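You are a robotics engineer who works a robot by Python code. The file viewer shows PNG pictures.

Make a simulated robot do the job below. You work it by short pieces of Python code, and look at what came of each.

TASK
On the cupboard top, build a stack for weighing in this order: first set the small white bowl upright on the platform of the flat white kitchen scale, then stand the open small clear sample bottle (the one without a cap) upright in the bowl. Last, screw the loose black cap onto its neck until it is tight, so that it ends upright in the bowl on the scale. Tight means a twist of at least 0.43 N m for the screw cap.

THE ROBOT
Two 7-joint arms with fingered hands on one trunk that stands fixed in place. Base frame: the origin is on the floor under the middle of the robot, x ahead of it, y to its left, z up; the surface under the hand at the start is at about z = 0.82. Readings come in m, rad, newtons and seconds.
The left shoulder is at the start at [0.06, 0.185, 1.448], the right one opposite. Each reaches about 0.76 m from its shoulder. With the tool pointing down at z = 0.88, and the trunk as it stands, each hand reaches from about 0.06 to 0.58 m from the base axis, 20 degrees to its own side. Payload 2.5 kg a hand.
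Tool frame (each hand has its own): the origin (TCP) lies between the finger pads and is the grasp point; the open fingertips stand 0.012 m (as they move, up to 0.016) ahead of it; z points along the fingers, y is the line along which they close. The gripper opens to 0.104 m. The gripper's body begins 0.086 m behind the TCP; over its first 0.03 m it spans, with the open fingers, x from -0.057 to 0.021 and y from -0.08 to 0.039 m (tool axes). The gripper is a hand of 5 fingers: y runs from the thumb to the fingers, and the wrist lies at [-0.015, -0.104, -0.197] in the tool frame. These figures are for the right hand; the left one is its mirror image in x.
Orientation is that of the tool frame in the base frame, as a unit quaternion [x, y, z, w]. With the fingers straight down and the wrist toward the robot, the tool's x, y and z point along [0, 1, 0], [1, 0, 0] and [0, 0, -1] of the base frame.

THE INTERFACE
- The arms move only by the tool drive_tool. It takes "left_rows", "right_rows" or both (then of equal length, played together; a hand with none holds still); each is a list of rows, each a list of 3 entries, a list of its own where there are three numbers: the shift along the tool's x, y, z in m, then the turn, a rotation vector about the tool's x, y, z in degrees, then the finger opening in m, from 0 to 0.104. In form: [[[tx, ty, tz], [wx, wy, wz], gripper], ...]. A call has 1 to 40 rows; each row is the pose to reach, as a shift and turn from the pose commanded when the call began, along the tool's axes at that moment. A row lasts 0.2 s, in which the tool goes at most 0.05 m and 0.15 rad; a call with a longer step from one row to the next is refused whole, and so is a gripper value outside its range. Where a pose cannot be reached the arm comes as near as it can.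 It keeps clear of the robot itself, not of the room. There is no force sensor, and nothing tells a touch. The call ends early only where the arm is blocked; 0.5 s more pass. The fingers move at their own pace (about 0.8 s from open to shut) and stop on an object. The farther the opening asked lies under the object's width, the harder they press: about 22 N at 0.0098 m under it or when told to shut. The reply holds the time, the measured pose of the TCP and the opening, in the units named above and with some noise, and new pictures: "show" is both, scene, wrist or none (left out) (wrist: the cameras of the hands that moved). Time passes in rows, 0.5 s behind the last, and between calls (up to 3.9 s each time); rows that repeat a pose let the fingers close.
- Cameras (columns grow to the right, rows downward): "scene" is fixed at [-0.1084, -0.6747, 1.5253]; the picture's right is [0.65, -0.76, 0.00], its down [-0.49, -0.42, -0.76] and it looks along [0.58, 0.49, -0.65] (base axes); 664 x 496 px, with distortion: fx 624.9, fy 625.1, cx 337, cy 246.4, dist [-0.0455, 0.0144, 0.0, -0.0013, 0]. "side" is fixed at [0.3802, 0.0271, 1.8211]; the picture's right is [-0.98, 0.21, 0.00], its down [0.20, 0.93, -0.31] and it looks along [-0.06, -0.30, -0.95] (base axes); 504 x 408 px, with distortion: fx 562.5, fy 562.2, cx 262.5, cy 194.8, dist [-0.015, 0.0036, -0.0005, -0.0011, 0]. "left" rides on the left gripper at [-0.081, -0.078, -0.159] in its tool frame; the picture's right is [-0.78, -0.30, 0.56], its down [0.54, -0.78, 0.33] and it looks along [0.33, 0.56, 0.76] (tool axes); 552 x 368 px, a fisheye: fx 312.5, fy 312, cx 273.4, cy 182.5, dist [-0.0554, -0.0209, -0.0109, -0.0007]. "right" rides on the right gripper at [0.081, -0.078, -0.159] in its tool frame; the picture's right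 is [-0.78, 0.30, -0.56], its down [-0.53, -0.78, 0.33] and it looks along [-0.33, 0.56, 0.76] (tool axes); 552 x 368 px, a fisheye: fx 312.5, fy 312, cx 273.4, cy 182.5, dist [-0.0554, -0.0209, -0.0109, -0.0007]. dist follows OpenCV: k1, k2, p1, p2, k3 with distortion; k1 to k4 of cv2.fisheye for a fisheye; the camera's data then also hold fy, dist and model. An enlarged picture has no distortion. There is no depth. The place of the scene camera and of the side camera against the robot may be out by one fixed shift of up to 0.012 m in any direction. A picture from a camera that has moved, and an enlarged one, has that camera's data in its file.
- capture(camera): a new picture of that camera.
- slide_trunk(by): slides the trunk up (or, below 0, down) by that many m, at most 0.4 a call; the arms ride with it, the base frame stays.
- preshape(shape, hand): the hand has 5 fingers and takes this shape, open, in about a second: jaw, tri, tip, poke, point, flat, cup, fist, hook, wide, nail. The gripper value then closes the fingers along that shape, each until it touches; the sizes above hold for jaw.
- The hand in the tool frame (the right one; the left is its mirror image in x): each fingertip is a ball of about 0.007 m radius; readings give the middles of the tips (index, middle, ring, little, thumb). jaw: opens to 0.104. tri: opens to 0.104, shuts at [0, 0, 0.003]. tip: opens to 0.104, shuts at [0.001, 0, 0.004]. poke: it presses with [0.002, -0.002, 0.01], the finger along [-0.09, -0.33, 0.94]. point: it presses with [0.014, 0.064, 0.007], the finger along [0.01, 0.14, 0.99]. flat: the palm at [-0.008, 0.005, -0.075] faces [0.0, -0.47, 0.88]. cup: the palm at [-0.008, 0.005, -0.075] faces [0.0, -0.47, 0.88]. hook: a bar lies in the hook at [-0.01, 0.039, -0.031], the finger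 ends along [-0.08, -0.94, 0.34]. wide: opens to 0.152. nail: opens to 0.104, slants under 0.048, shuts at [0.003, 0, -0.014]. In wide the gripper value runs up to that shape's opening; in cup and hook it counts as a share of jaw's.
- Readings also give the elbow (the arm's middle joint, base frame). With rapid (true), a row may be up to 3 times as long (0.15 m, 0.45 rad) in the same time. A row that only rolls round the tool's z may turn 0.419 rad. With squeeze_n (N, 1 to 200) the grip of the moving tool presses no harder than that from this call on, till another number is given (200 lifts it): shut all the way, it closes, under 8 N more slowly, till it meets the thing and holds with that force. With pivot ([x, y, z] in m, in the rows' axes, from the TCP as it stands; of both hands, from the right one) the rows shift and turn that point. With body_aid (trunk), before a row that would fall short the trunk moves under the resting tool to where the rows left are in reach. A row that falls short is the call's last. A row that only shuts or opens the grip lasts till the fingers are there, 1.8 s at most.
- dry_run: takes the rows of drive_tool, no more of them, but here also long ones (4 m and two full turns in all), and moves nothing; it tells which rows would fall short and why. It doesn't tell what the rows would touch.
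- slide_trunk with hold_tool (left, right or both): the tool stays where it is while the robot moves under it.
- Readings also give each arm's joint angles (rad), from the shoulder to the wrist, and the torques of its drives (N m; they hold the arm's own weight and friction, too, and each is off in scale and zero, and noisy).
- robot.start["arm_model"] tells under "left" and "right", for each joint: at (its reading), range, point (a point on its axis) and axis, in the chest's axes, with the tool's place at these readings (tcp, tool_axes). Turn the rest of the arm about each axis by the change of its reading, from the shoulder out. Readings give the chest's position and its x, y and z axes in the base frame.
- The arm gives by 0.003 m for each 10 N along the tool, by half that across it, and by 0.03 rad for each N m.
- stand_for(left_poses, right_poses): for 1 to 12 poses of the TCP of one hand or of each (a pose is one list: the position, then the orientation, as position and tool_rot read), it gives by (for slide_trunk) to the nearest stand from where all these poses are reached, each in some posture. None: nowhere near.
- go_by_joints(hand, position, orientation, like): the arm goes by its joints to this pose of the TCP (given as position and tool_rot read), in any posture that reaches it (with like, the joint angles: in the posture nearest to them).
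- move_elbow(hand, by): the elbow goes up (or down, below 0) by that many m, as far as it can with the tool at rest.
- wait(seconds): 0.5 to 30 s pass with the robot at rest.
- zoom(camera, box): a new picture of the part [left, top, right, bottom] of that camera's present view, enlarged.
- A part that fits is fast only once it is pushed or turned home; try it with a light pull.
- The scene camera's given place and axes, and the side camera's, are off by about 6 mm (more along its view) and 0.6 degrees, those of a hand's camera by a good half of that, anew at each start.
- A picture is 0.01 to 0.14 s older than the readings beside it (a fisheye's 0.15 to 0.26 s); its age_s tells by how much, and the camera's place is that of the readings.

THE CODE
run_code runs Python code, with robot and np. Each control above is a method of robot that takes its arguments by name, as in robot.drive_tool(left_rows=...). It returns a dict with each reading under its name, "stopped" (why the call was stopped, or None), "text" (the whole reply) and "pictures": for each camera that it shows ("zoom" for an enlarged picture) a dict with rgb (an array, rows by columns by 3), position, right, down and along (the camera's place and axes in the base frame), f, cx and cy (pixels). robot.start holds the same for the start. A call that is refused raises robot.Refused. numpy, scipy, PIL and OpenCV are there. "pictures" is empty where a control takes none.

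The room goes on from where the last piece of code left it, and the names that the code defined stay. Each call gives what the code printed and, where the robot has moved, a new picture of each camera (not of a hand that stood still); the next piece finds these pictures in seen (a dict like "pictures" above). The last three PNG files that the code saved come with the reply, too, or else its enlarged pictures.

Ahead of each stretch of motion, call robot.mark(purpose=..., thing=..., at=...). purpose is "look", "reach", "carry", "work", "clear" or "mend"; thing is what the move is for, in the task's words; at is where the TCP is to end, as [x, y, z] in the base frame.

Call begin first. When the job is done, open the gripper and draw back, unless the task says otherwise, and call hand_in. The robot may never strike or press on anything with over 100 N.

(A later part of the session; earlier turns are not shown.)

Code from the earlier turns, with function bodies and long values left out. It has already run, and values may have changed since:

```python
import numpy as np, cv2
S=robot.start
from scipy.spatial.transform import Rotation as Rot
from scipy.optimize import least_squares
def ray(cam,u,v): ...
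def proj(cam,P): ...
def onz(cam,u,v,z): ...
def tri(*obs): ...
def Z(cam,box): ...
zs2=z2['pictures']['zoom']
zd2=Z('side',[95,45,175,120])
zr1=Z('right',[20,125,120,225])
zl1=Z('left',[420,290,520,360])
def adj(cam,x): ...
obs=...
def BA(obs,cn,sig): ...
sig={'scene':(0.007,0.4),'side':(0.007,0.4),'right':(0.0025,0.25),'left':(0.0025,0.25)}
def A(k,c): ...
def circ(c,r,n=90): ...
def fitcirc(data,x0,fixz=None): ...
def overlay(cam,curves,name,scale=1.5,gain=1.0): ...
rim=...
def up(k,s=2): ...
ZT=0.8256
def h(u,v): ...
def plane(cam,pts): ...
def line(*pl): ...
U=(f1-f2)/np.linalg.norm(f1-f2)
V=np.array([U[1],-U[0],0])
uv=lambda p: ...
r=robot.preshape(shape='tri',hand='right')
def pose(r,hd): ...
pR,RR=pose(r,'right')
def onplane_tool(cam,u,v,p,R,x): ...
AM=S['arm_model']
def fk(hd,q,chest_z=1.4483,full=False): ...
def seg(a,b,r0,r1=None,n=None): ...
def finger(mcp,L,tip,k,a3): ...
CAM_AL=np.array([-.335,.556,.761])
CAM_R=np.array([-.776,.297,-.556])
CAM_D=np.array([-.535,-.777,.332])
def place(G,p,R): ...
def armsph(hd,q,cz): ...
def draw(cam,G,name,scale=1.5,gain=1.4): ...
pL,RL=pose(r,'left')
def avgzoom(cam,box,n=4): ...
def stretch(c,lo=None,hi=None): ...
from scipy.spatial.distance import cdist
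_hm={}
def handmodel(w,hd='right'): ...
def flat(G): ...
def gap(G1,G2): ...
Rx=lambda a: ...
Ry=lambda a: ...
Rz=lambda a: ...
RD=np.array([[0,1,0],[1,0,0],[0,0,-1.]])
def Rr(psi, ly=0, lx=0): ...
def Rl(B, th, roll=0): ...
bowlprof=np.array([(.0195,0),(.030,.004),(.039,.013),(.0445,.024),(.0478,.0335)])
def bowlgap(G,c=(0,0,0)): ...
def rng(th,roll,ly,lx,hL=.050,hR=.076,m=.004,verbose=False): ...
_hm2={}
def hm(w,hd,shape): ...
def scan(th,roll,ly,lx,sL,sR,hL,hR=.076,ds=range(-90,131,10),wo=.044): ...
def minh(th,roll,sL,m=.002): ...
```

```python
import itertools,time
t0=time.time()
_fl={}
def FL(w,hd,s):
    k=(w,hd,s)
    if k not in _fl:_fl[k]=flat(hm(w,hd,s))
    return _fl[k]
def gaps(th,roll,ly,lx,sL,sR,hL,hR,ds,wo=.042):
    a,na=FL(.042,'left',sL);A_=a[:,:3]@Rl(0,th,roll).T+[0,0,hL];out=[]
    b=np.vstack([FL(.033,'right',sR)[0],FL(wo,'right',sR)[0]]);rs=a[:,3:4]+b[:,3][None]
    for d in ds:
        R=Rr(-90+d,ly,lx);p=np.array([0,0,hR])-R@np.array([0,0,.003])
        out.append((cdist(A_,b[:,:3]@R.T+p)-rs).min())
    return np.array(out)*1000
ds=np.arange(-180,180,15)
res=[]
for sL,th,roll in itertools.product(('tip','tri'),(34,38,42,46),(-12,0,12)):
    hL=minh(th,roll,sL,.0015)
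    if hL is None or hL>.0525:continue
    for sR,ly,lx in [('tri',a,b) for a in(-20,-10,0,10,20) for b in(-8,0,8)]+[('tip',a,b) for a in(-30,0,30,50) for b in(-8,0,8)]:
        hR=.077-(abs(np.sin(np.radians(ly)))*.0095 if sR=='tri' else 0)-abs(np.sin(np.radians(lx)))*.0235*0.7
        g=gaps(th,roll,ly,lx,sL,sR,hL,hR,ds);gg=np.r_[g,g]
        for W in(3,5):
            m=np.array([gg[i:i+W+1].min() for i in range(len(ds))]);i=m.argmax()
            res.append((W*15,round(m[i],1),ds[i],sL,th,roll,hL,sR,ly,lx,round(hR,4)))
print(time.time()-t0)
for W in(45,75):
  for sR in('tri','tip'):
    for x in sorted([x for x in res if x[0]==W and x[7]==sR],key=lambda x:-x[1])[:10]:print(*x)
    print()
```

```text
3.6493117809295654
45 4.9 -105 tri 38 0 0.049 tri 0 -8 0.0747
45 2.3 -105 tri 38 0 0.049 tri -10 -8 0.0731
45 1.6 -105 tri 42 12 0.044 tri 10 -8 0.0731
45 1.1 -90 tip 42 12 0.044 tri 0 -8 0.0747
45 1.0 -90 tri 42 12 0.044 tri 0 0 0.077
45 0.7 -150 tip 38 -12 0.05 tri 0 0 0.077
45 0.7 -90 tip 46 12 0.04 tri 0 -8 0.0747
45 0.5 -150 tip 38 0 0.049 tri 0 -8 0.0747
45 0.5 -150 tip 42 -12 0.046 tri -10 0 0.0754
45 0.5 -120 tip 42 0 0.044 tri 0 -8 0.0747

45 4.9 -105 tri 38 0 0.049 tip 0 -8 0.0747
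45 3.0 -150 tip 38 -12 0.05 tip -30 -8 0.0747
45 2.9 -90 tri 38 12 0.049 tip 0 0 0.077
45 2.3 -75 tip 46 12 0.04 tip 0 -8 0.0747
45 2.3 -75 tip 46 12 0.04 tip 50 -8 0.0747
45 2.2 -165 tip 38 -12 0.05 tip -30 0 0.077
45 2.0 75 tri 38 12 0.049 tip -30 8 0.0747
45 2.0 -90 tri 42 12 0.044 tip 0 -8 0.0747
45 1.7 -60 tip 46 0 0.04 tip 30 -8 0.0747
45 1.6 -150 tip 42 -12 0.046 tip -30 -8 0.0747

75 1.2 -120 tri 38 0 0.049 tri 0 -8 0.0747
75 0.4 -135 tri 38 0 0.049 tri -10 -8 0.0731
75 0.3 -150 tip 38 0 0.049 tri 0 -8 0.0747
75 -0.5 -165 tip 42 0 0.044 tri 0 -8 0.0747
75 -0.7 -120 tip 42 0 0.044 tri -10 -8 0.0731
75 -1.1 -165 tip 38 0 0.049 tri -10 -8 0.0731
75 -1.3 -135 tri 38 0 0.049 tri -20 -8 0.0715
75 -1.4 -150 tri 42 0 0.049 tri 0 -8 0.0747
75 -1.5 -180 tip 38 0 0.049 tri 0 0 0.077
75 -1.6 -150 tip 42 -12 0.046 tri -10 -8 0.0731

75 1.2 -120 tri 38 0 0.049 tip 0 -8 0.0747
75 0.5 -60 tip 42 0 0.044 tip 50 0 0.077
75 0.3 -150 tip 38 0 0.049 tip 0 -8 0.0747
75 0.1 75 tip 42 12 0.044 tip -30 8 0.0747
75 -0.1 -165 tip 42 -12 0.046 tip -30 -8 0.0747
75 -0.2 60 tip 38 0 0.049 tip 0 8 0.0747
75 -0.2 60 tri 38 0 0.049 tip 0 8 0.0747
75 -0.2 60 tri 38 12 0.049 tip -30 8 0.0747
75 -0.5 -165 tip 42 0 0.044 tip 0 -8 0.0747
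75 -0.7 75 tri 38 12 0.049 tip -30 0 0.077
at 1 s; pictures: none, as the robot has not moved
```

```python
def gaps2(th,roll,b,ly,lx,sL,sR,hL,hR,ds,wo=.042,names=False):
    a,na=FL(.042,'left',sL);A_=a[:,:3]@Rl(0,th,roll).T+[b,0,hL];out=[];nm=[]
    bb=np.vstack([FL(.033,'right',sR)[0],FL(wo,'right',sR)[0]]);nb=FL(.033,'right',sR)[1]+FL(wo,'right',sR)[1];rs=a[:,3:4]+bb[:,3][None]
    for d in ds:
        R=Rr(-90+d,ly,lx);p=np.array([0,0,hR])-R@np.array([0,0,.003])
        D=cdist(A_,bb[:,:3]@R.T+p)-rs;out.append(D.min());i,j=np.unravel_index(D.argmin(),D.shape);nm.append(na[i]+'/'+nb[j])
    return (np.array(out)*1000,nm) if names else np.array(out)*1000
def minh2(th,roll,b,sL,m=.0015):
    for hL in np.arange(.034,.06,.001):
        if min(bowlgap(place(hm(w,'left',sL),np.array([b,0,hL]),Rl(0,th,roll)))[0] for w in(.042,.052))>m:return round(hL,3)
ds=np.arange(-70,51,10);res=[]
for sL,th,roll,b in itertools.product(('tip','tri'),(34,38,42,46,50),(-10,0,10),(.003,.006)):
    hL=minh2(th,roll,b,sL)
    if hL is None or hL>.0525:continue
    for ly,lx in itertools.product((10,15,20,25,30),(-6,0,6)):
        hR=.0775-abs(np.sin(np.radians(ly)))*.0095-abs(np.sin(np.radians(lx)))*.0235*0.7
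        g=gaps2(th,roll,b,ly,lx,sL,'tri',hL,hR,ds)
        for W in(4,6):
            m=np.array([g[i:i+W+1].min() for i in range(len(ds)-W)]);i=m.argmax()
            res.append((W*10,round(m[i],1),ds[i],sL,th,roll,b,hL,ly,lx,round(hR,4)))
for W in(40,60):
  for sL in('tip','tri'):
    for x in sorted([x for x in res if x[0]==W and x[3]==sL],key=lambda x:-x[1])[:7]:print(*x)
    print()
def rows_for(p0,R0,poses,ws):
    out=[]
    for (p,R),w in zip(poses,ws):
        out.append([[float(x) for x in R0.T@(p-p0)],[float(x) for x in np.degrees(Rot.from_matrix(R0.T@R).as_rotvec())],float(w)])
    return out
CEN=U*0.091+V*0.55;print(CEN)
for dz in(.2,):
  c=CEN+[0,0,.852+dz];B=85
  Lp=[(c+[0,0,.044]+Rz(B)@[.2,0,.1],Rl(B,42))]*1+[(c+[0,0,.044]+Rz(B)@[.005,0,0],Rl(B,42))]*4
  Rp=[(c+[0,0,.077],Rr(B-90+d,20,0)) for d in(10,10,-10,-30,-50)]
  o=robot.dry_run(left_rows=rows_for(pL,RL,Lp,[.042]*5),right_rows=rows_for(pR,RR,Rp,[.033]*5))
  print(o['text'])
```

```text
40 4.8 -70 tip 34 10 0.006 0.049 25 0 0.0735
40 4.2 -70 tip 34 10 0.006 0.049 10 0 0.0759
40 4.2 -70 tip 34 10 0.006 0.049 30 0 0.0728
40 3.8 -70 tip 34 10 0.006 0.049 20 0 0.0743
40 3.6 -70 tip 34 10 0.006 0.049 15 0 0.075
40 3.5 -70 tip 42 10 0.006 0.043 30 -6 0.071
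40 3.4 -60 tip 42 10 0.006 0.043 30 0 0.0728

40 2.0 -70 tri 38 10 0.006 0.046 30 0 0.0728
40 1.3 -70 tri 34 0 0.006 0.05 15 -6 0.0733
40 1.2 -70 tri 34 0 0.006 0.05 10 -6 0.0741
40 1.0 -70 tri 34 0 0.006 0.05 20 -6 0.0725
40 0.8 -60 tri 34 0 0.006 0.05 15 0 0.075
40 0.7 -70 tri 34 10 0.006 0.049 30 0 0.0728
40 0.4 -50 tri 34 0 0.006 0.05 10 0 0.0759

60 2.1 -50 tip 38 0 0.006 0.046 15 0 0.075
60 1.9 -70 tip 38 0 0.006 0.046 25 -6 0.0718
60 1.9 -50 tip 42 0 0.006 0.043 20 0 0.0743
60 1.8 -50 tip 34 0 0.006 0.049 10 0 0.0759
60 1.7 -50 tip 46 0 0.006 0.04 25 0 0.0735
60 1.6 -60 tip 34 0 0.006 0.049 15 0 0.075
60 1.6 -50 tip 38 0 0.006 0.046 20 0 0.0743

60 -0.4 -60 tri 34 0 0.006 0.05 25 0 0.0735
60 -0.5 -60 tri 34 0 0.006 0.05 20 0 0.0743
60 -0.6 -60 tri 34 0 0.006 0.05 15 0 0.075
60 -0.7 -50 tri 34 0 0.006 0.05 10 0 0.0759
60 -0.8 -70 tri 34 0 0.006 0.05 30 0 0.0728
60 -1.4 -60 tri 38 0 0.006 0.05 20 0 0.0743
60 -1.5 -60 tri 34 0 0.003 0.05 20 0 0.0743

[ 0.4522 -0.3261  0.    ]
left hand would fall short: row 2, 3, 4, 5 (row 2: joint 5 at its end (1 is at the shoulder); short by 0.051 m and 0.0 rad; the last pose is in reach with the trunk moved by -0.05 m; with body_aid the robot looks for a place from which the rows are in reach)
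left fingertips at the last pose, as now bent (base frame): [[0.51, -0.332, 1.098], [0.512, -0.322, 1.085], [0.514, -0.308, 1.075], [0.514, -0.283, 1.076], [0.394, -0.317, 1.094]]
right fingertips at the last pose, as now bent (base frame): [[0.494, -0.368, 1.129], [0.481, -0.378, 1.121], [0.415, -0.342, 1.168], [0.404, -0.349, 1.167], [0.42, -0.277, 1.126]]
at 1 s; pictures: scene, side
```

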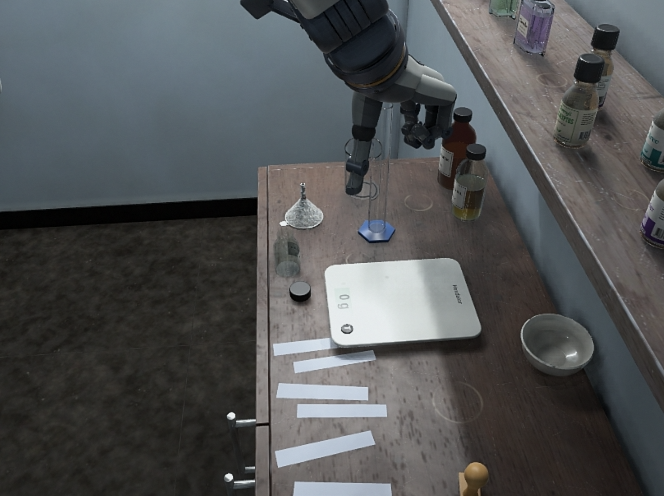

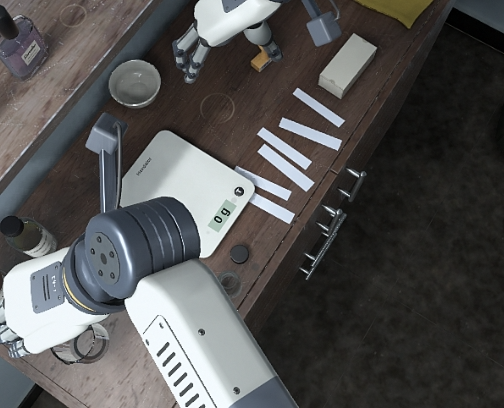

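```python
def ik(hd,p,R,cz,q0,wq=0.02,elb=None):
    lim=np.array(AM[hd]['range']);q0=np.clip(np.array(q0,float),lim[:,0]+1e-3,lim[:,1]-1e-3);q=q0.copy()
    for it in range(200):
        pp,RR_,pts,ax=fk(hd,q,cz,True)
        e=np.r_[p-pp,0.3*Rot.from_matrix(R@RR_.T).as_rotvec()]
        J=np.vstack([np.cross(ax,pp-pts).T,0.3*ax.T])
        dq=J.T@np.linalg.solve(J@J.T+1e-4*np.eye(6),e)
        n=np.abs(dq).max()
        if n>.3:dq*=.3/n
        q=np.clip(q+dq,lim[:,0],lim[:,1])
        if np.linalg.norm(e)<1e-4:break
    return q,np.linalg.norm(e)
def margin(hd,q):
    lim=np.array(AM[hd]['range']);return np.minimum(q-lim[:,0],lim[:,1]-q).min()
rs=np.random.RandomState(0)
def sols(hd,p,R,cz,n=25):
    lim=np.array(AM[hd]['range']);out=[]
    for i in range(n):
        q,e=ik(hd,p,R,cz,lim[:,0]+rs.rand(7)*(lim[:,1]-lim[:,0]))
        if e<3e-4:out.append((margin(hd,q),q,fk(hd,q,cz,True)[2][3]))
    return sorted(out,key=lambda x:-x[0])
c=CEN+[0,0,.852]
for cz in(1.22,1.15):
  for B in(75,95):
    print('cz',cz,'B',B)
    for m,q,e in sols('left',c+[0,0,.048]+Rz(B)@[.005,0,0],Rl(B,36),cz,14)[:6]:print('  ',round(m,2),q.round(2),e.round(2))
```

```text
cz 1.22 B 75
   0.08 [ 0.93 -0.32 -1.42  0.72 -2.21  0.26 -2.01] [0.26 0.08 1.07]
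   0.05 [ 1.18 -0.35 -1.98  0.72 -2.69  0.08 -0.88] [0.29 0.08 1.12]
   0.01 [ 1.25 -0.39 -2.17  0.72 -0.4  -0.08 -2.96] [0.29 0.07 1.13]
   0.0 [ 0.73 -0.4  -0.93  0.72 -2.37  0.43 -2.43] [0.23 0.07 1.05]
   0.0 [ 0.73 -0.4  -0.92  0.72 -2.38  0.43 -2.44] [0.23 0.06 1.05]
   0.0 [ 0.73 -0.4  -0.92  0.72  0.76 -0.43  0.7 ] [0.23 0.06 1.05]
cz 1.22 B 95
   0.0 [ 0.6  -0.4  -1.07  0.93 -0.23 -0.58  1.82] [0.2  0.06 1.03]
   0.0 [ 0.6  -0.4  -1.07  0.93 -0.23 -0.58  1.82] [0.2  0.06 1.03]
   0.0 [ 0.6  -0.4  -1.07  0.93 -0.23 -0.58  1.82] [0.2  0.06 1.03]
   0.0 [ 0.6  -0.4  -1.07  0.93 -0.23 -0.58  1.82] [0.2  0.06 1.03]
cz 1.15 B 75
   0.14 [ 0.95 -0.26 -1.23  1.    0.72 -0.53  1.25] [0.27 0.1  1.01]
   0.12 [ 1.42 -0.28 -2.    1.    0.56 -0.21  2.35] [0.31 0.09 1.1 ]
   0.0 [ 0.71 -0.4  -0.79  1.    0.53 -0.7   0.86] [0.23 0.07 0.97]
   0.0 [ 0.71 -0.4  -0.79  1.   -2.61  0.7  -2.28] [0.23 0.07 0.97]
   0.0 [ 0.71 -0.4  -0.79  1.    0.53 -0.7   0.86] [0.23 0.07 0.97]
   0.0 [ 1.57 -0.36 -2.26  1.   -0.05 -0.16 -3.  ] [0.31 0.07 1.14]
cz 1.15 B 95
   0.13 [ 1.03 -0.28 -1.51  1.16  0.12 -0.81  2.24] [0.28 0.09 1.02]
   0.12 [ 1.18 -0.28 -1.69  1.16  0.2  -0.79  2.44] [0.29 0.09 1.05]
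   0.0 [ 0.63 -0.4  -1.    1.16 -0.11 -0.81  1.66] [0.21 0.06 0.96]
   0.0 [ 0.63 -0.4  -1.    1.16 -0.11 -0.81  1.66] [0.21 0.06 0.96]
   0.0 [ 1.35 -0.32 -1.9   1.16 -2.86  0.75 -0.46] [0.3  0.08 1.09]
at 1 s; pictures: none, as the robot has not moved
```

```python
OBST={'cyl':seg([.572,-.187,.83],[.572,-.187,1.065],.015),'funnel':seg([.516,-.068,.83],[.516,-.068,.90],.034,.006),'beaker':seg([.656,-.089,.84],[.656,-.089,.90],.034),'botY':seg([.717,-.279,.84],[.717,-.279,.95],.026)}
def envgap(G):
    a,na=flat(G);v=a[:,:3]@V;dv=np.maximum(0.605-v,0);dz=np.maximum(1.17-a[:,2],0)
    sh=np.hypot(dv,dz)-a[:,3];wall=0.792-v-a[:,3];tb=np.hypot(np.maximum(.325-v,0),np.maximum(a[:,2]-ZT,0))-a[:,3]
    o=gap(G,OBST)
    return 'shelf %.3f %s wall %.3f table %.3f %s %s-%s %.3f'%(sh.min(),na[sh.argmin()],wall.min(),tb.min(),na[tb.argmin()],o[1],o[2],o[0])
def full(hd,q,cz,w,shape):
    p,R=fk(hd,q,cz);return {**place(hm(w,hd,shape),p,R),**armsph(hd,q,cz)}
cz=1.19;B=70
sl=sols('left',c+[0,0,.048]+Rz(B)@[.005,0,0],Rl(B,36),cz,20)
for m,q,e in sl[:8]:print('  ',round(m,2),q.round(2),e.round(2),envgap(full('left',q,cz,.042,'tip')))
GLh=full('left',sl[0][1],cz,.042,'tip')
q=np.array(r['right_joint angles'])
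def dirv(a):return np.array([np.cos(np.radians(a)),np.sin(np.radians(a)),0])
keys=[('pre',rim[:3]-dirv(-40)*.055+[0,0,.04],Rr(-40,0,13)),('bowl',rim[:3]-dirv(-40)*.045+[0,0,-.01],Rr(-40,0,13)),('place',CEN-dirv(-25)*.045+[0,0,.877],Rr(-25,0,13)),
('bottle',np.array([.40,-.137,.901]),Rr(0)),('inbowl',c+[0,0,.076],Rr(-10)),('cap',np.array([.373,-.19,.838]),Rr(0,15))]+[('d%d'%d,c+[0,0,.078],Rr(B-90+d,15)) for d in(80,60,40,10,-20,-50,-70)]
for nm,p,R in keys:
    q,e=ik('right',p,R,cz,q);G=full('right',q,cz,.035,'tri')
    print(nm,round(e,4),q.round(2),fk('right',q,cz,True)[2][3].round(2),envgap(G),gap({k:G[k] for k in('fore','wrist','cam')},GLh))
```

```text
0.11 [ 1.1  -0.29 -1.61  0.76  1.41 -0.24  0.91] [0.29 0.09 1.08] shelf 0.179 cam wall 0.204 table 0.052 curl palm-cyl 0.056
   0.09 [ 0.93 -0.32 -1.24  0.76  1.13 -0.41  0.76] [0.27 0.08 1.05] shelf 0.179 cam wall 0.204 table 0.052 curl palm-cyl 0.056
   0.06 [ 0.87 -0.34 -1.08  0.76 -2.11  0.47 -2.46] [0.26 0.08 1.04] shelf 0.179 cam wall 0.204 table 0.052 curl palm-cyl 0.056
   0.05 [ 1.31 -0.35 -2.08  0.76 -0.6   0.04 -2.83] [0.3  0.08 1.12] shelf 0.179 cam wall 0.204 table 0.052 curl palm-cyl 0.056
   0.04 [ 1.34 -0.36 -2.15  0.76 -2.69 -0.04 -0.65] [0.3  0.07 1.12] shelf 0.179 cam wall 0.204 table 0.052 curl palm-cyl 0.056
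   0.03 [ 0.82 -0.37 -0.97  0.76 -2.19  0.52 -2.53] [0.25 0.07 1.03] shelf 0.179 cam wall 0.204 table 0.052 curl palm-cyl 0.056
   0.03 [ 1.35 -0.37 -2.18  0.76 -2.39 -0.04 -0.92] [0.3  0.07 1.13] shelf 0.179 cam wall 0.204 table 0.052 curl palm-cyl 0.056
   0.0 [ 1.34 -0.36 -2.14  0.76 -2.86 -0.03 -0.5 ] [0.3  0.07 1.12] shelf 0.179 cam wall 0.204 table 0.052 curl palm-cyl 0.056
pre 0.0 [ 0.64  1.48 -0.99  1.66  0.55 -0.83  1.37] [ 0.09 -0.45  1.16] shelf 0.068 fore wall 0.053 table 0.067 thumb cam-cyl 0.199 (np.float64(0.11790868991392996), 'cam', 'cam')
bowl 0.0001 [ 0.6   1.36 -1.02  1.5   0.43 -0.74  1.44] [ 0.11 -0.45  1.14] shelf 0.102 fore wall 0.043 table 0.017 thumb cam-cyl 0.199 (np.float64(0.09227955553996459), 'cam', 'idx')
place 0.0 [ 0.51  1.34 -1.06  2.24  0.14 -1.23  1.65] [ 0.11 -0.44  1.13] shelf 0.169 fore wall 0.233 table 0.035 thumb idx-cyl 0.152 (np.float64(0.0288603846630639), 'cam', 'fore')
bottle 0.0 [ 0.75  0.91 -1.06  2.29  0.49 -1.49  1.19] [ 0.19 -0.39  1.06] shelf 0.173 fore wall 0.334 table 0.064 mid idx-funnel 0.082 (np.float64(-0.012642049428603981), 'cam', 'fore')
inbowl 0.0 [ 0.72  1.36 -0.87  1.98  0.89 -1.06  0.88] [ 0.12 -0.45  1.14] shelf 0.095 wrist wall 0.186 table 0.091 mid idx-cyl 0.131 (np.float64(-0.004738969326360655), 'cam', 'cam')
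cap 0.0 [ 0.4   1.29 -1.02  2.2   0.45 -0.75  1.3 ] [ 0.11 -0.44  1.11] shelf 0.177 fore wall 0.323 table -0.001 mid idx-funnel 0.116 (np.float64(0.046393687705886144), 'wrist', 'wrist')
d80 0.0 [ 1.06  1.03 -0.97  1.02  1.96 -1.5  -1.08] [ 0.2  -0.41  1.12] shelf 0.000 wrist wall 0.106 table 0.091 mid mid-cyl 0.107 (np.float64(0.10309089951425267), 'wrist', 'idx')
d60 0.0 [ 0.92  1.21 -0.94  1.31  1.98 -1.18 -0.72] [ 0.15 -0.43  1.13] shelf 0.000 wrist wall 0.142 table 0.091 mid mid-cyl 0.116 (np.float64(0.11056843858713189), 'wrist', 'idx')
d40 0.0 [ 0.84  1.37 -0.98  1.57  1.86 -0.87 -0.27] [ 0.12 -0.45  1.15] shelf 0.018 wrist wall 0.163 table 0.091 mid idx-cyl 0.124 (np.float64(0.08453234767789392), 'cam', 'cam')
d10 0.0 [ 0.82  1.49 -1.05  1.89  1.21 -0.71  0.79] [ 0.1  -0.45  1.17] shelf 0.073 fore wall 0.177 table 0.091 mid idx-cyl 0.138 (np.float64(0.042401970889690374), 'cam', 'cam')
d-20 0.0 [ 0.82  1.4  -1.04  2.07  0.72 -1.12  1.62] [ 0.11 -0.45  1.15] shelf 0.112 wrist wall 0.181 table 0.091 mid cam-cyl 0.139 (np.float64(0.013831295304877896), 'cam', 'cam')
d-50 0.0001 [ 0.86  1.16 -1.02  2.04  0.6  -1.67  2.08] [ 0.16 -0.43  1.12] shelf 0.111 cam wall 0.195 table 0.091 mid cam-cyl 0.097 (np.float64(0.01130550411085061), 'wrist', 'cam')
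d-70 0.0 [ 0.91  0.98 -1.01  1.92  0.58 -1.96  2.32] [ 0.2 -0.4  1.1] shelf 0.084 cam wall 0.203 table 0.091 mid cam-cyl 0.076 (np.float64(-0.016554738989919604), 'wrist', 'cam')
at 1 s; pictures: none, as the robot has not moved
```

```python
from scipy.spatial.transform import Slerp
from scipy.ndimage import gaussian_filter1d
CMD={'right':[pR.copy(),RD.copy(),.102],'left':[pL.copy(),RL.copy(),.1035]}
def path(start,wps,v=.04,wv=.12,blend=.012,n=None,vw=.03):
    """start,wps: (p,R,w). smooth rows through waypoints with ease in/out"""
    K=[tuple(start)]+list(wps);d=[0]
    for a,b in zip(K[:-1],K[1:]):
        d.append(d[-1]+max(np.linalg.norm(b[0]-a[0])/v,Rot.from_matrix(a[1].T@b[1]).magnitude()/wv,abs(a[2]-b[2])/vw,1e-3))
    d=np.array(d);s=np.linspace(0,d[-1],400)
    P=np.array([np.interp(s,d,[k[0][i] for k in K]) for i in range(3)]).T
    W=np.interp(s,d,[k[2] for k in K]);RV=(Rot.from_matrix(K[0][1]).inv()*Slerp(d,Rot.from_matrix([k[1] for k in K]))(s)).as_rotvec()
    X=np.c_[P,RV,W]
    if len(K)>2 and blend>0:
        sg=blend/v/(s[1]);pad=min(399,int(4*sg)+1)
        Y=np.vstack([2*X[0]-X[pad:0:-1],X,2*X[-1]-X[-2:-pad-2:-1]]);X=gaussian_filter1d(Y,sg,axis=0)[pad:-pad]
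    n=n or max(2,int(np.ceil(d[-1]*1.3+.5)))
    t=np.linspace(0,1,401);vel=np.minimum(1,np.minimum(t,1-t)/.22+.02);u=np.cumsum(vel);u=(u-u[0])/(u[-1]-u[0])
    uu=np.interp(np.arange(1,n+1)/n,t,u)*d[-1]
    X=np.array([np.interp(uu,s,X[:,i]) for i in range(7)]).T
    out=[(x[:3],K[0][1]@Rot.from_rotvec(x[3:6]).as_matrix(),x[6]) for x in X];out[-1]=tuple(K[-1]);return out
def torows(hd,tr): return rows_for(CMD[hd][0],CMD[hd][1],[(p,R) for p,R,w in tr],[np.clip(w,0,.104) for p,R,w in tr])
LAST=r
def report(o,hds):
    for hd in hds:
        p,R=pose(o,hd);print(hd,'p',p,'err mm',((p-CMD[hd][0])*1000).round(1),'rot err deg',np.degrees(Rot.from_matrix(R@CMD[hd][1].T).as_rotvec()).round(2),'w',o[hd+'_gripper_width'])
        print('   q',np.array(o[hd+'_joint angles']),'tau',np.array(o[hd+'_joint torques']),'elbow',o[hd+'_elbow'])
    print('t',o['time'],'stopped',o['stopped'],'chest',o['chest position'])
def go(right=None,left=None,dry=False,**kw):
    global LAST
    a={};T={'right':right,'left':left};T={k:v for k,v in T.items() if v is not None}
    for hd,tr in T.items():a[hd+'_rows']=torows(hd,tr)
    if dry:
        o=robot.dry_run(**a);print(o['text']);return o
    o=robot.drive_tool(**a,**kw);LAST=o
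    for hd,tr in T.items():CMD[hd]=[tr[-1][0].copy(),tr[-1][1].copy(),tr[-1][2]]
    report(o,T)
    extra=[l for l in o['text'].split('\n') if not l.startswith(('left_','right_','time','chest','trunk travel'))]
    if extra:print(extra)
    return o
def simulate(hd,tr,shape,other=None,every=2,o=None):
    o=o or LAST;q=np.array(o[hd+'_joint angles']);cz=o['chest position'][2]
    for i,(p,R,w) in enumerate(tr):
        q,e=ik(hd,p,R,cz,q)
        if i%every==0 or i==len(tr)-1:
            G=full(hd,q,cz,max(round(w,2),.0),shape);print(i,p.round(3),round(e,4),q.round(2),envgap(G),'' if other is None else gap(G,other))
DZ=.26
park=(np.array([.42,.05,1.01+DZ]),Rl(72,36),.06)
tr=path(CMD['left'],[park])
print(len(tr));simulate('left',tr,'tri');go(left=tr,dry=True)
```

```text
12
0 [ 0.542 -0.087  1.246] 0.0 [ 1.58  0.02 -1.61  1.24 -2.16  1.32 -1.83] shelf 0.107 idx wall 0.294 table 0.409 mid idx-cyl 0.179 
2 [ 0.522 -0.064  1.25 ] 0.0 [ 1.55  0.25 -1.56  1.51 -2.15  1.23 -1.78] shelf 0.135 idx wall 0.322 table 0.410 mid idx-cyl 0.191 
4 [ 0.495 -0.035  1.255] 0.0 [ 1.48  0.52 -1.49  1.75 -2.1   1.07 -1.79] shelf 0.177 idx wall 0.364 table 0.414 mid idx-cyl 0.212 
6 [ 0.469 -0.005  1.26 ] 0.0001 [ 1.38  0.76 -1.43  1.9  -1.98  0.86 -1.9 ] shelf 0.219 idx wall 0.406 table 0.418 mid idx-cyl 0.240 
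8 [0.443 0.025 1.266] 0.0 [ 1.27  0.98 -1.39  1.97 -1.69  0.63 -2.18] shelf 0.262 mid wall 0.449 table 0.423 mid mid-cyl 0.271 
10 [0.423 0.047 1.269] 0.0001 [ 1.14  1.11 -1.32  1.97 -1.3   0.52 -2.58] shelf 0.293 mid wall 0.480 table 0.428 mid mid-cyl 0.296 
11 [0.42 0.05 1.27] 0.0 [ 1.12  1.12 -1.3   1.97 -1.24  0.52 -2.64] shelf 0.297 mid wall 0.484 table 0.429 mid mid-cyl 0.300 
every row is in reach
left fingertips at the last pose, as now bent (base frame): [[0.474, 0.026, 1.273], [0.478, 0.035, 1.258], [0.483, 0.047, 1.247], [0.488, 0.071, 1.246], [0.364, 0.067, 1.269]]
at 1 s; pictures: scene, side
```

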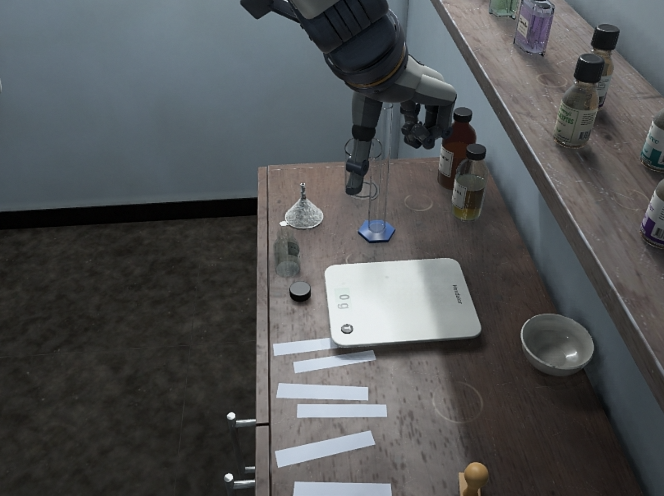

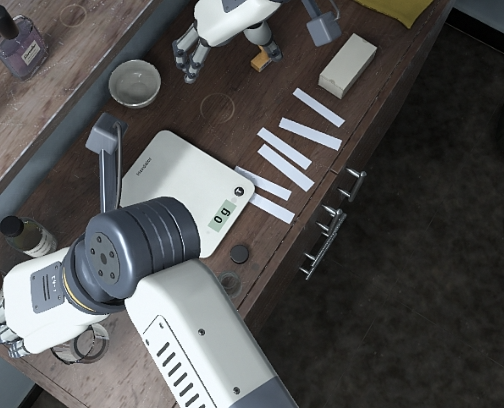

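```python
robot.mark(purpose='reach',thing='small white bowl',at=[0.468,-0.520,0.858])
trR=path(CMD['right'],[(np.array([.34,-.39,1.18]),Rr(-40,0,13),.034)],n=12)
o=go(left=tr,right=trR)
cz0=o['chest position'][2]
o=robot.slide_trunk(by=-DZ);LAST=o
dz=o['chest position'][2]-cz0
for hd in CMD:CMD[hd][0][2]+=dz
report(o,CMD)
print(o['right_fingertips'])
```

```text
right p [ 0.3407 -0.3883  1.1793] err mm [ 0.7  1.7 -0.7] rot err deg [-0.04  0.23  0.12] w 0.0323
   q [ 0.703  1.751 -1.292  2.423  0.25  -1.204  1.895] tau [ 3.45  4.74  3.77  0.98 -0.76 -0.23 -0.06] elbow [0.0452, -0.4553, 1.4722]
left p [0.4218 0.051  1.2714] err mm [1.8 1.  1.4] rot err deg [-0.17 -0.11 -0.19] w 0.0599
   q [ 1.091  1.117 -1.274  1.958 -1.229  0.532 -2.655] tau [ 8.03  1.46  4.24  1.33  0.26 -0.87 -0.08] elbow [0.1838, 0.4176, 1.3927]
t 3.8 stopped None chest [0.0007, 0.0009, 1.4483]
["left joints allow a turn about the tool's z of: [0.175, -3.142]", "right joints allow a turn about the tool's z of: [1.396, -0.349]"]
right p [ 0.3398 -0.3895  0.9217] err mm [-0.2  0.5  1.1] rot err deg [-0.04  0.23  0.12] w 0.0341
   q [ 0.71   1.752 -1.297  2.421  0.253 -1.203  1.89 ] tau [ 3.03  4.49  3.48  0.77 -0.88 -0.24  0.07] elbow [0.0468, -0.4545, 1.2175]
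left p [0.4211 0.05   1.0121] err mm [1.1 0.  1.5] rot err deg [-0.17 -0.11 -0.19] w 0.0605
   q [ 1.103  1.117 -1.288  1.958 -1.223  0.529 -2.655] tau [ 6.98  1.47  4.04  1.37  0.29 -1.06 -0.18] elbow [0.1853, 0.4166, 1.133]
t 8.0 stopped None chest [-0.0008, 0.0008, 1.1889]
[[0.0072, 0.0232, 0.0041], [-0.0072, 0.0252, 0.0046], [-0.025, -0.0069, -0.0559], [-0.0366, -0.0085, -0.0621], [-0.0002, -0.0248, 0.0031]]
at 8 s; pictures: scene, right, left, side
```

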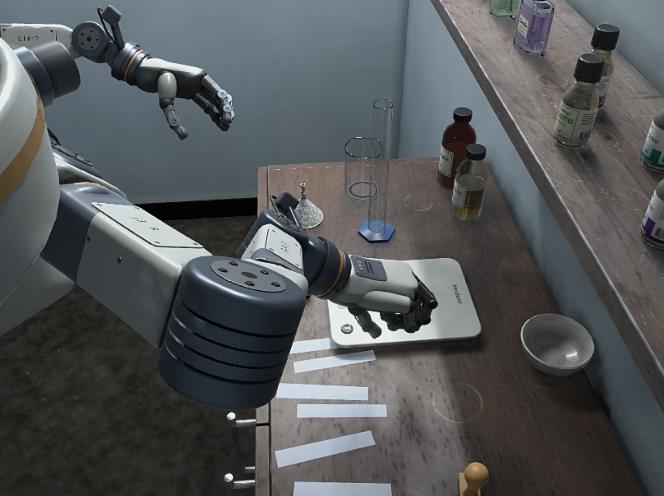

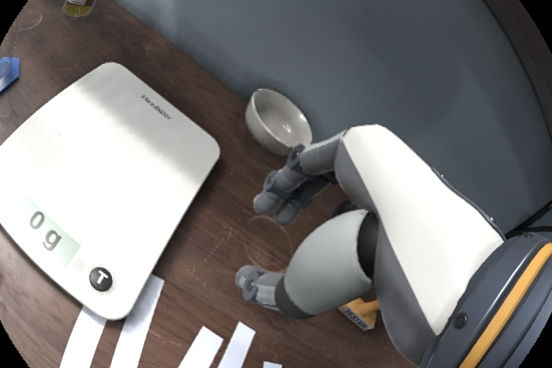

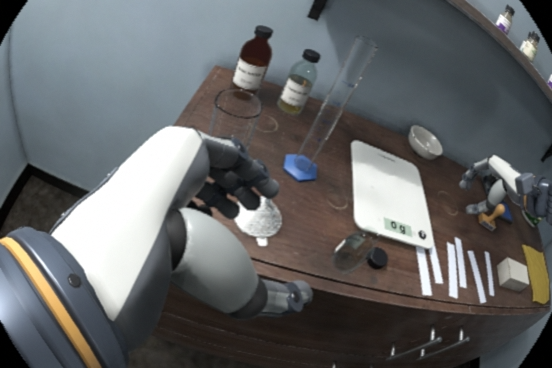

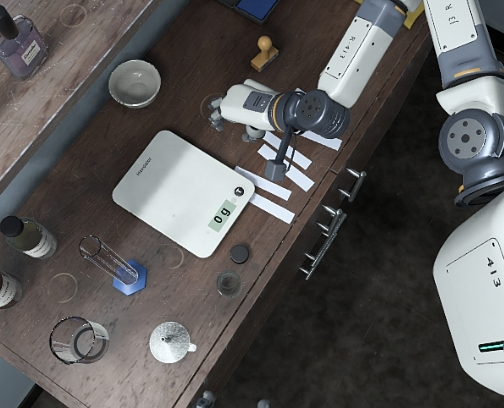

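```python
zr3=Z('right',[0,175,195,368]);zr4=Z('right',[230,75,330,175]);zl2=Z('left',[320,200,500,320])
POSE1={hd:pose(LAST,hd) for hd in CMD}
POSE0={hd:pose(S,hd) for hd in CMD}
for z,hd,PP in((zr3,'right',POSE1),(zr1,'right',POSE0),(zl2,'left',POSE1),(zl1,'left',POSE0)):
    p,R=PP[hd];print(R.T@(z['position']-p),R.T@z['along'],R.T@z['right'])
```

```text
[ 0.0826 -0.0771 -0.158 ] [-0.3325  0.5567  0.7613] [-0.7761  0.2971 -0.5563]
[ 0.0819 -0.0768 -0.1571] [-0.3334  0.5553  0.7619] [-0.7761  0.2973 -0.5562]
[-0.0795 -0.0771 -0.1573] [0.3338 0.5552 0.7618] [-0.7765 -0.2962  0.5561]
[-0.0832 -0.0786 -0.1584] [0.3332 0.5575 0.7603] [-0.7746 -0.2978  0.5579]
at 8 s; pictures: 031_zoom.png, 032_zoom.png, 033_zoom.png
```

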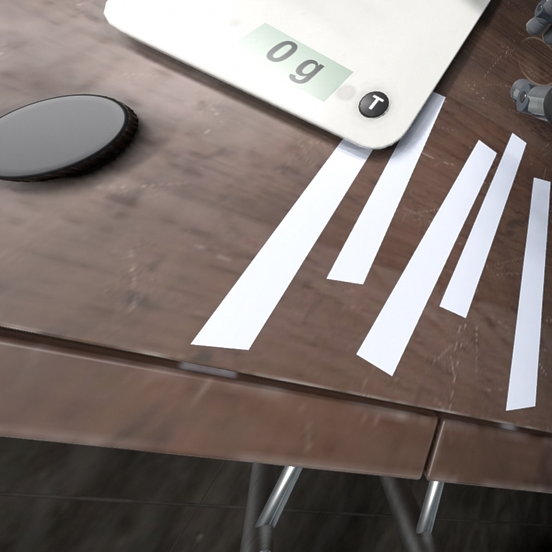

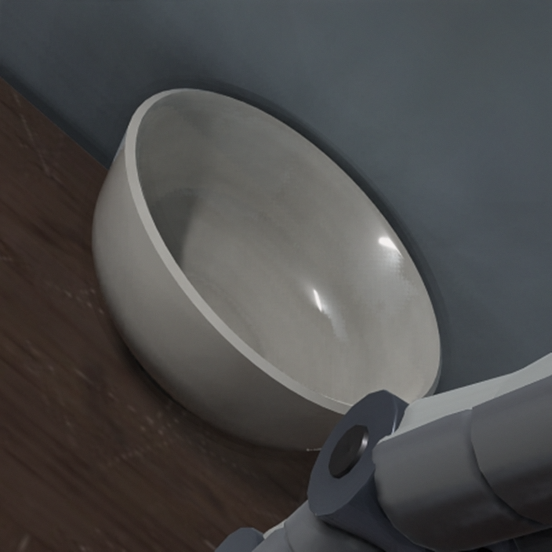

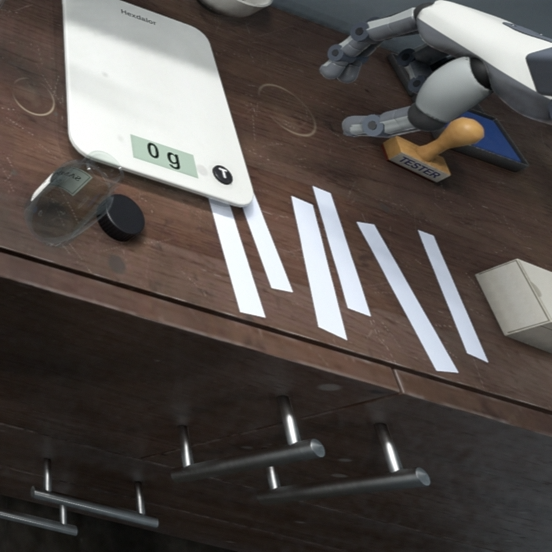

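```python
def adjc(cam,x):
    """x in the camera's own axes"""
    M=np.array([cam['right'],cam['down'],cam['along']]).T
    return adj(cam,np.r_[M@x[:3],M@x[3:6]])
OB={k:[(a if a in('scene','side') else a+'0',c_,u,v) for a,c_,u,v in L] for k,L in obs.items()}
for k,(u,v) in {'s1a':(191,344),'s1b':(248,349),'s2a':(327,279),'s2b':(362.5,283.5),'s2c':(444.5,97),'s3a':(357,355),'s3c':(479,141),'s3d':(496,153),'s4a':(440,306),'s4c':(513,133),'T':(374,103),'dispb':(324,101),'dispc':(265,23),'dispd':(353,70)}.items():OB[k].append(('right1',zr3,u,v))
for k,(u,v) in {'s1a':(240,312),'s1b':(265,317),'s2a':(272,288),'s2b':(292,292),'s3a':(319,326),'s3c':(292,196),'s3d':(312,204),'s4a':(349,309),'s4c':(312.5,186),'T':(223,174.5),'dispa':(134,157),'dispb':(197,177),'dispc':(130.5,134),'dispd':(192,154),'cap':(125,214),'hex':(138.5,17)}.items():OB[k].append(('left1',zl2,u,v))
RIMO=[('scene',zs2,[(134,220),(150,172),(200,132),(265,117),(330,124),(400,152),(460,196),(495,245),(504,285),(490,335),(440,374),(370,391),(300,385),(230,354),(170,304),(140,255)]),
 ('side',zd2,[(107,212),(120,160),(170,105),(260,79),(330,95),(375,138),(392,195),(375,255),(320,310),(240,332),(170,315),(125,270)]),
 ('right1',zr4,[(125,150),(140,106),(180,88),(250,103),(320,148),(385,220),(430,295),(442,355),(335,412),(270,377),(200,311),(150,238),(130,190)])]
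def BA2(OB,circs):
    names=list(OB);views=sorted({o[0] for L in OB.values() for o in L}|{o[0] for c_ in circs for o in c_[1]});cams=['scene','side','right','left']
    hv=[v for v in views if v not in cams]
    p0=np.array([tri(*[(c_,u,v) for _,c_,u,v in OB[n]])[0] for n in names])
    n1=24+6*len(hv);n2=n1+p0.size
    def cx(x,view):
        k=view.rstrip('0123456789');y=x[6*cams.index(k):6*cams.index(k)+6].copy()
        if view in hv:y+=x[24+6*hv.index(view):30+6*hv.index(view)]
        return y
    def res(x):
        r=[];cache={}
        def cam(view,c_):
            key=(view,id(c_))
            if key not in cache:cache[key]=adjc(c_,cx(x,view))
            return cache[key]
        for i,k in enumerate(cams):r+=list(x[6*i:6*i+3]/sig[k][0])+list(x[6*i+3:6*i+6]/np.radians(sig[k][1]))
        for i in range(len(hv)):r+=list(x[24+6*i:27+6*i]/.0008)+list(x[27+6*i:30+6*i]/np.radians(.08))
        for n,p in zip(names,x[n1:n2].reshape(-1,3)):
            for k,c_,u,v in OB[n]:r+=list((proj(cam(k,c_),p)[0]-[u,v])/1.0)
            if n[0]=='s' and n[1].isdigit():r.append((p[2]-x[-1])/0.0003)
        for i,(x0,L) in enumerate(circs):
            y=x[n2+4*i:n2+4*i+4]
            for k,c_,pts in L:
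                for u,v in pts:r.append((np.hypot(*(onz(cam(k,c_),u,v,y[2])[:2]-y[:2]))-y[3])/.0006)
        return np.array(r)
    s=least_squares(res,np.r_[np.zeros(n1),p0.ravel(),np.concatenate([c_[0] for c_ in circs]),0.825],x_scale=1e-3,max_nfev=12)
    sd=np.sqrt(np.diag(np.linalg.inv(s.jac.T@s.jac)))
    return {k:s.x[6*i:6*i+6] for i,k in enumerate(cams)},{v:cx(s.x,v) for v in views},dict(zip(names,s.x[n1:n2].reshape(-1,3))),s.x[n2:-1].reshape(-1,4),s,sd
C2,CV,PT,CI,s,sd=BA2(OB,[(rim,RIMO)])
for k in C2:print(k,C2[k][:3],np.degrees(C2[k][3:]))
for k in('T','cap','dispa','dispd','hex'):print(k,PT[k])
print('rim',CI,sd[-5:],'z',s.x[-1],'rms',np.sqrt(np.mean(s.fun**2)),np.abs(s.fun).max())
def A(k,c_):return adjc(c_,CV[k] if k in CV else C2[k])
ZT=s.x[-1];rim=CI[0]
overlay(stretch(A('right1',zr4),20,170),[circ(rim,rim[3])]+[circ([rim[0],rim[1],rim[2]-d],rr) for d,rr in[(.010,.0475),(.020,.044),(.030,.037),(.043,.022)]],'a.png',2)
```

```text
scene [-0.0022  0.0124 -0.0029] [-0.3212  0.3074  0.4412]
side [-0.0016 -0.003   0.0102] [-0.1271  0.1136  0.1698]
right [0.0013 0.0005 0.0053] [-0.0151  0.2156 -0.1092]
left [-0.0004 -0.0001 -0.0002] [-0.1064 -0.0648 -0.0465]
T [ 0.3533 -0.3027  0.8407]
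cap [ 0.375  -0.1909  0.8347]
dispa [ 0.4047 -0.2341  0.8397]
dispd [ 0.3797 -0.2937  0.8399]
hex [ 0.5154 -0.3881  0.8392]
rim [[ 0.5049 -0.5512  0.8632  0.0496]] [0.0017 0.0017 0.0019 0.0002 0.0018] z 0.8212470411824406 rms 0.6949593936574122 3.8658818095328797
at 8 s; pictures: a.png
```

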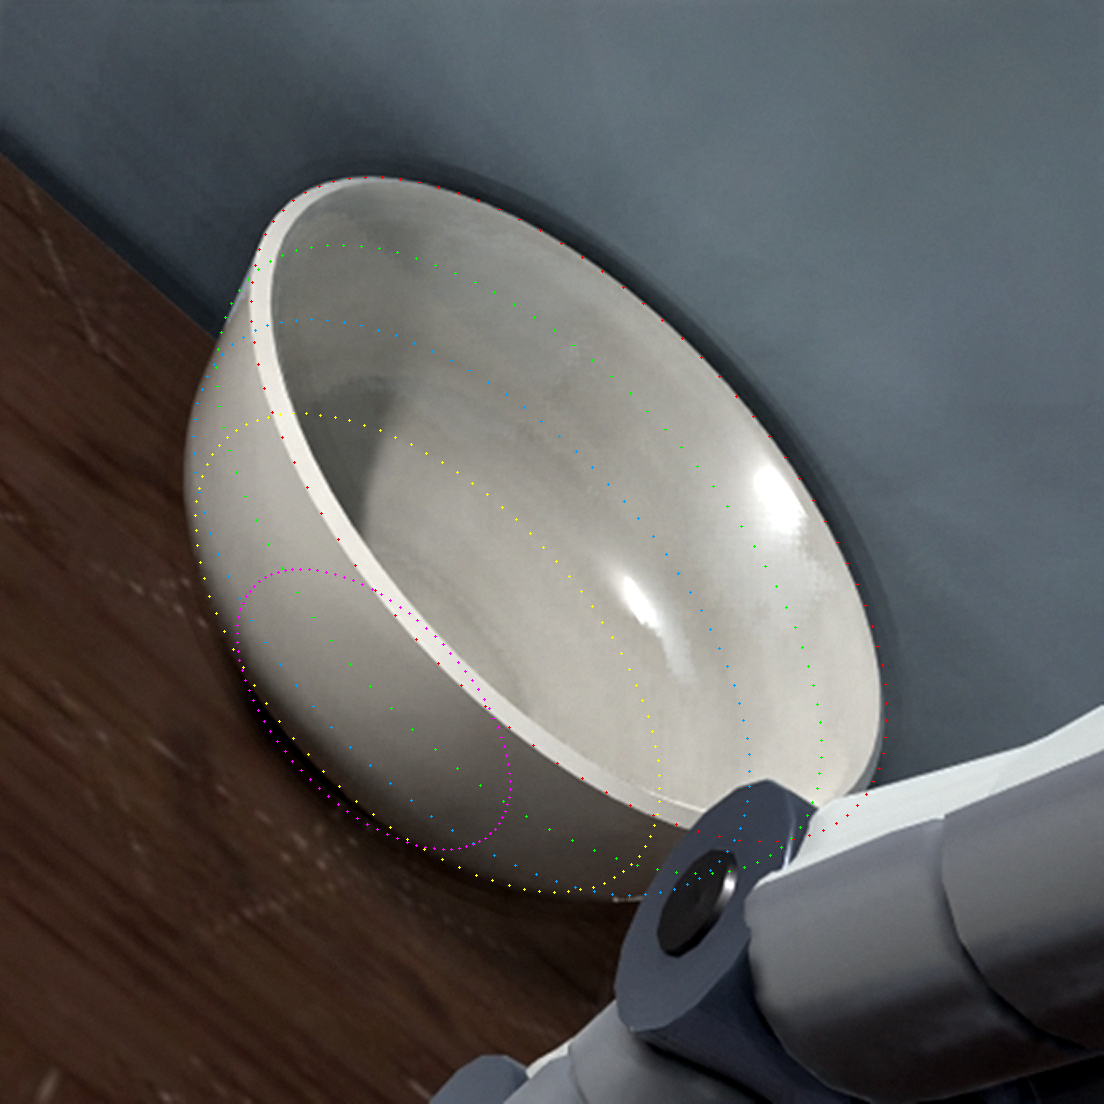

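```python
Rg=Rr(-40,0,13);pg=rim[:3]-dirv(-40)*.0465+[0,0,-.010]
pre=pg-Rg[:,2]*.055
tr=path(CMD['right'],[(pre,Rg,.034),(pg,Rg,.030)],v=.028,blend=.010)
simulate('right',tr,'tri',every=1)
print([round(bowlgap(place(hm(.03,'right','tri'),p,R),(rim[0],rim[1],rim[2]-.035))[0],4) for p,R,w in tr])
robot.mark(purpose='reach',thing='small white bowl',at=[float(x) for x in pg])
o=go(right=tr)
```

```text
0 [ 0.344 -0.394  0.92 ] 0.0001 [ 0.71  1.75 -1.29  2.4   0.26 -1.19  1.89] shelf 0.166 palm wall 0.221 table 0.083 thumb cam-cyl 0.238 
1 [ 0.354 -0.404  0.919] 0.0 [ 0.72  1.74 -1.28  2.35  0.28 -1.15  1.86] shelf 0.160 wrist wall 0.207 table 0.082 thumb cam-cyl 0.231 
2 [ 0.369 -0.42   0.917] 0.0 [ 0.73  1.72 -1.26  2.26  0.32 -1.09  1.81] shelf 0.145 wrist wall 0.184 table 0.081 thumb cam-cyl 0.221 
3 [ 0.386 -0.437  0.915] 0.0 [ 0.74  1.69 -1.24  2.16  0.36 -1.03  1.75] shelf 0.131 wrist wall 0.160 table 0.079 thumb cam-cyl 0.213 
4 [ 0.403 -0.454  0.913] 0.0 [ 0.75  1.66 -1.22  2.05  0.4  -0.98  1.68] shelf 0.117 wrist wall 0.136 table 0.077 thumb cam-cyl 0.206 
5 [ 0.419 -0.472  0.911] 0.0 [ 0.76  1.61 -1.2   1.95  0.44 -0.93  1.61] shelf 0.105 wrist wall 0.112 table 0.075 thumb cam-cyl 0.201 
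6 [ 0.436 -0.489  0.91 ] 0.0 [ 0.77  1.57 -1.18  1.83  0.48 -0.88  1.53] shelf 0.089 fore wall 0.088 table 0.073 thumb cam-cyl 0.198 
7 [ 0.452 -0.506  0.907] 0.0 [ 0.79  1.51 -1.17  1.71  0.52 -0.83  1.44] shelf 0.076 fore wall 0.065 table 0.070 thumb cam-cyl 0.198 
8 [ 0.462 -0.515  0.893] 0.0 [ 0.78  1.46 -1.17  1.62  0.51 -0.79  1.42] shelf 0.080 fore wall 0.051 table 0.056 thumb cam-cyl 0.199 
9 [ 0.466 -0.519  0.872] 0.0 [ 0.76  1.41 -1.19  1.55  0.47 -0.75  1.45] shelf 0.093 fore wall 0.046 table 0.035 thumb cam-cyl 0.199 
10 [ 0.468 -0.521  0.858] 0.0 [ 0.75  1.38 -1.2   1.5   0.44 -0.72  1.48] shelf 0.101 fore wall 0.043 table 0.021 thumb cam-cyl 0.200 
11 [ 0.469 -0.521  0.853] 0.0001 [ 0.74  1.36 -1.2   1.48  0.43 -0.71  1.48] shelf 0.103 fore wall 0.042 table 0.016 thumb cam-cyl 0.200 
[np.float64(0.1484), np.float64(0.1353), np.float64(0.1152), np.float64(0.0948), np.float64(0.0763), np.float64(0.0602), np.float64(0.0453), np.float64(0.0376), np.float64(0.0262), np.float64(0.0124), np.float64(0.0101), np.float64(0.009)]
right p [ 0.4703 -0.5211  0.8537] err mm [1.  0.2 0.5] rot err deg [0.06 0.29 0.23] w 0.0315
   q [ 0.717  1.356 -1.173  1.473  0.433 -0.712  1.464] tau [ 6.29  5.56  4.85  0.7  -0.68  0.    0.04] elbow [0.1154, -0.4454, 1.1389]
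t 10.7 stopped None chest [-0.0008, 0.0008, 1.189]
["right joints allow a turn about the tool's z of: [1.745, -0.349]"]
at 11 s; pictures: scene, right, side
```

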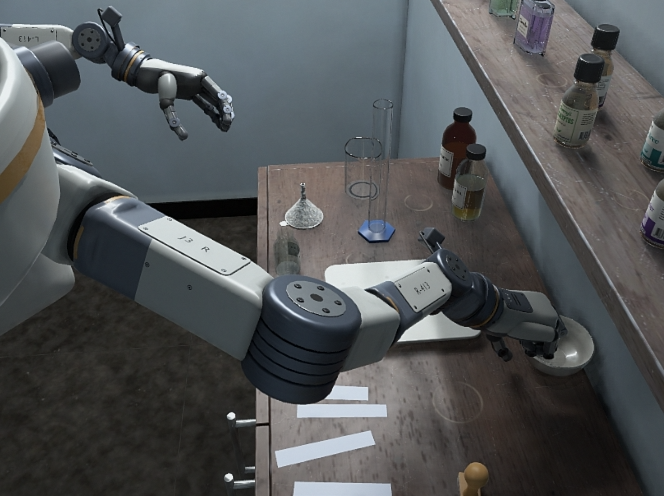

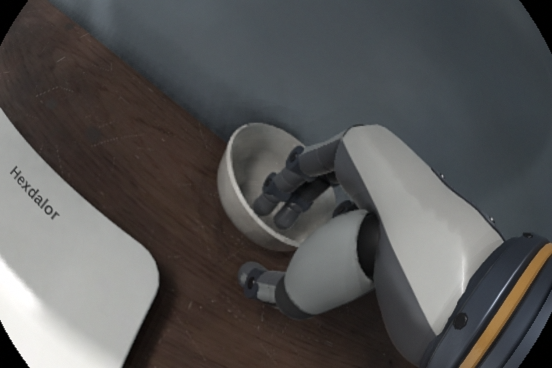

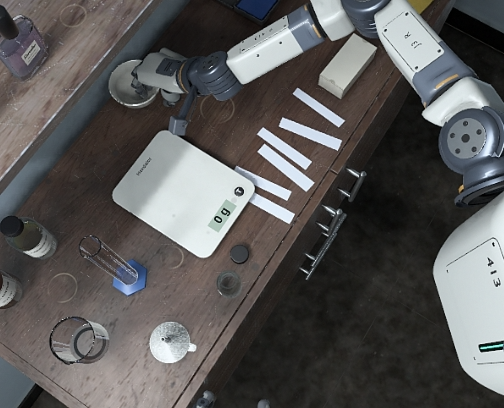

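```python
zr5=Z('right',[205,110,385,310])
p,R=pose(LAST,'right');tips=p+np.array(LAST['right_fingertips'])@R.T
print(LAST['right_fingertips'])
c5=A('right',zr5)
def ball(cam,P,r=.007):
    d=P-cam['position'];d/=np.linalg.norm(d);a=np.cross(d,[0,0,1.]);a/=np.linalg.norm(a);b=np.cross(d,a);t=np.linspace(0,2*np.pi,30)[:,None];return P+r*(a*np.cos(t)+b*np.sin(t))
overlay(stretch(c5,20,170),[circ(rim,rim[3])]+[ball(c5,tips[i]) for i in(0,1,4)],'a.png',2)
```

```text
[[0.0099, 0.0215, 0.0037], [-0.009, 0.0223, 0.004], [-0.025, -0.0069, -0.0559], [-0.0364, -0.0079, -0.0625], [0.0001, -0.0227, 0.0031]]
at 11 s; pictures: a.png
```

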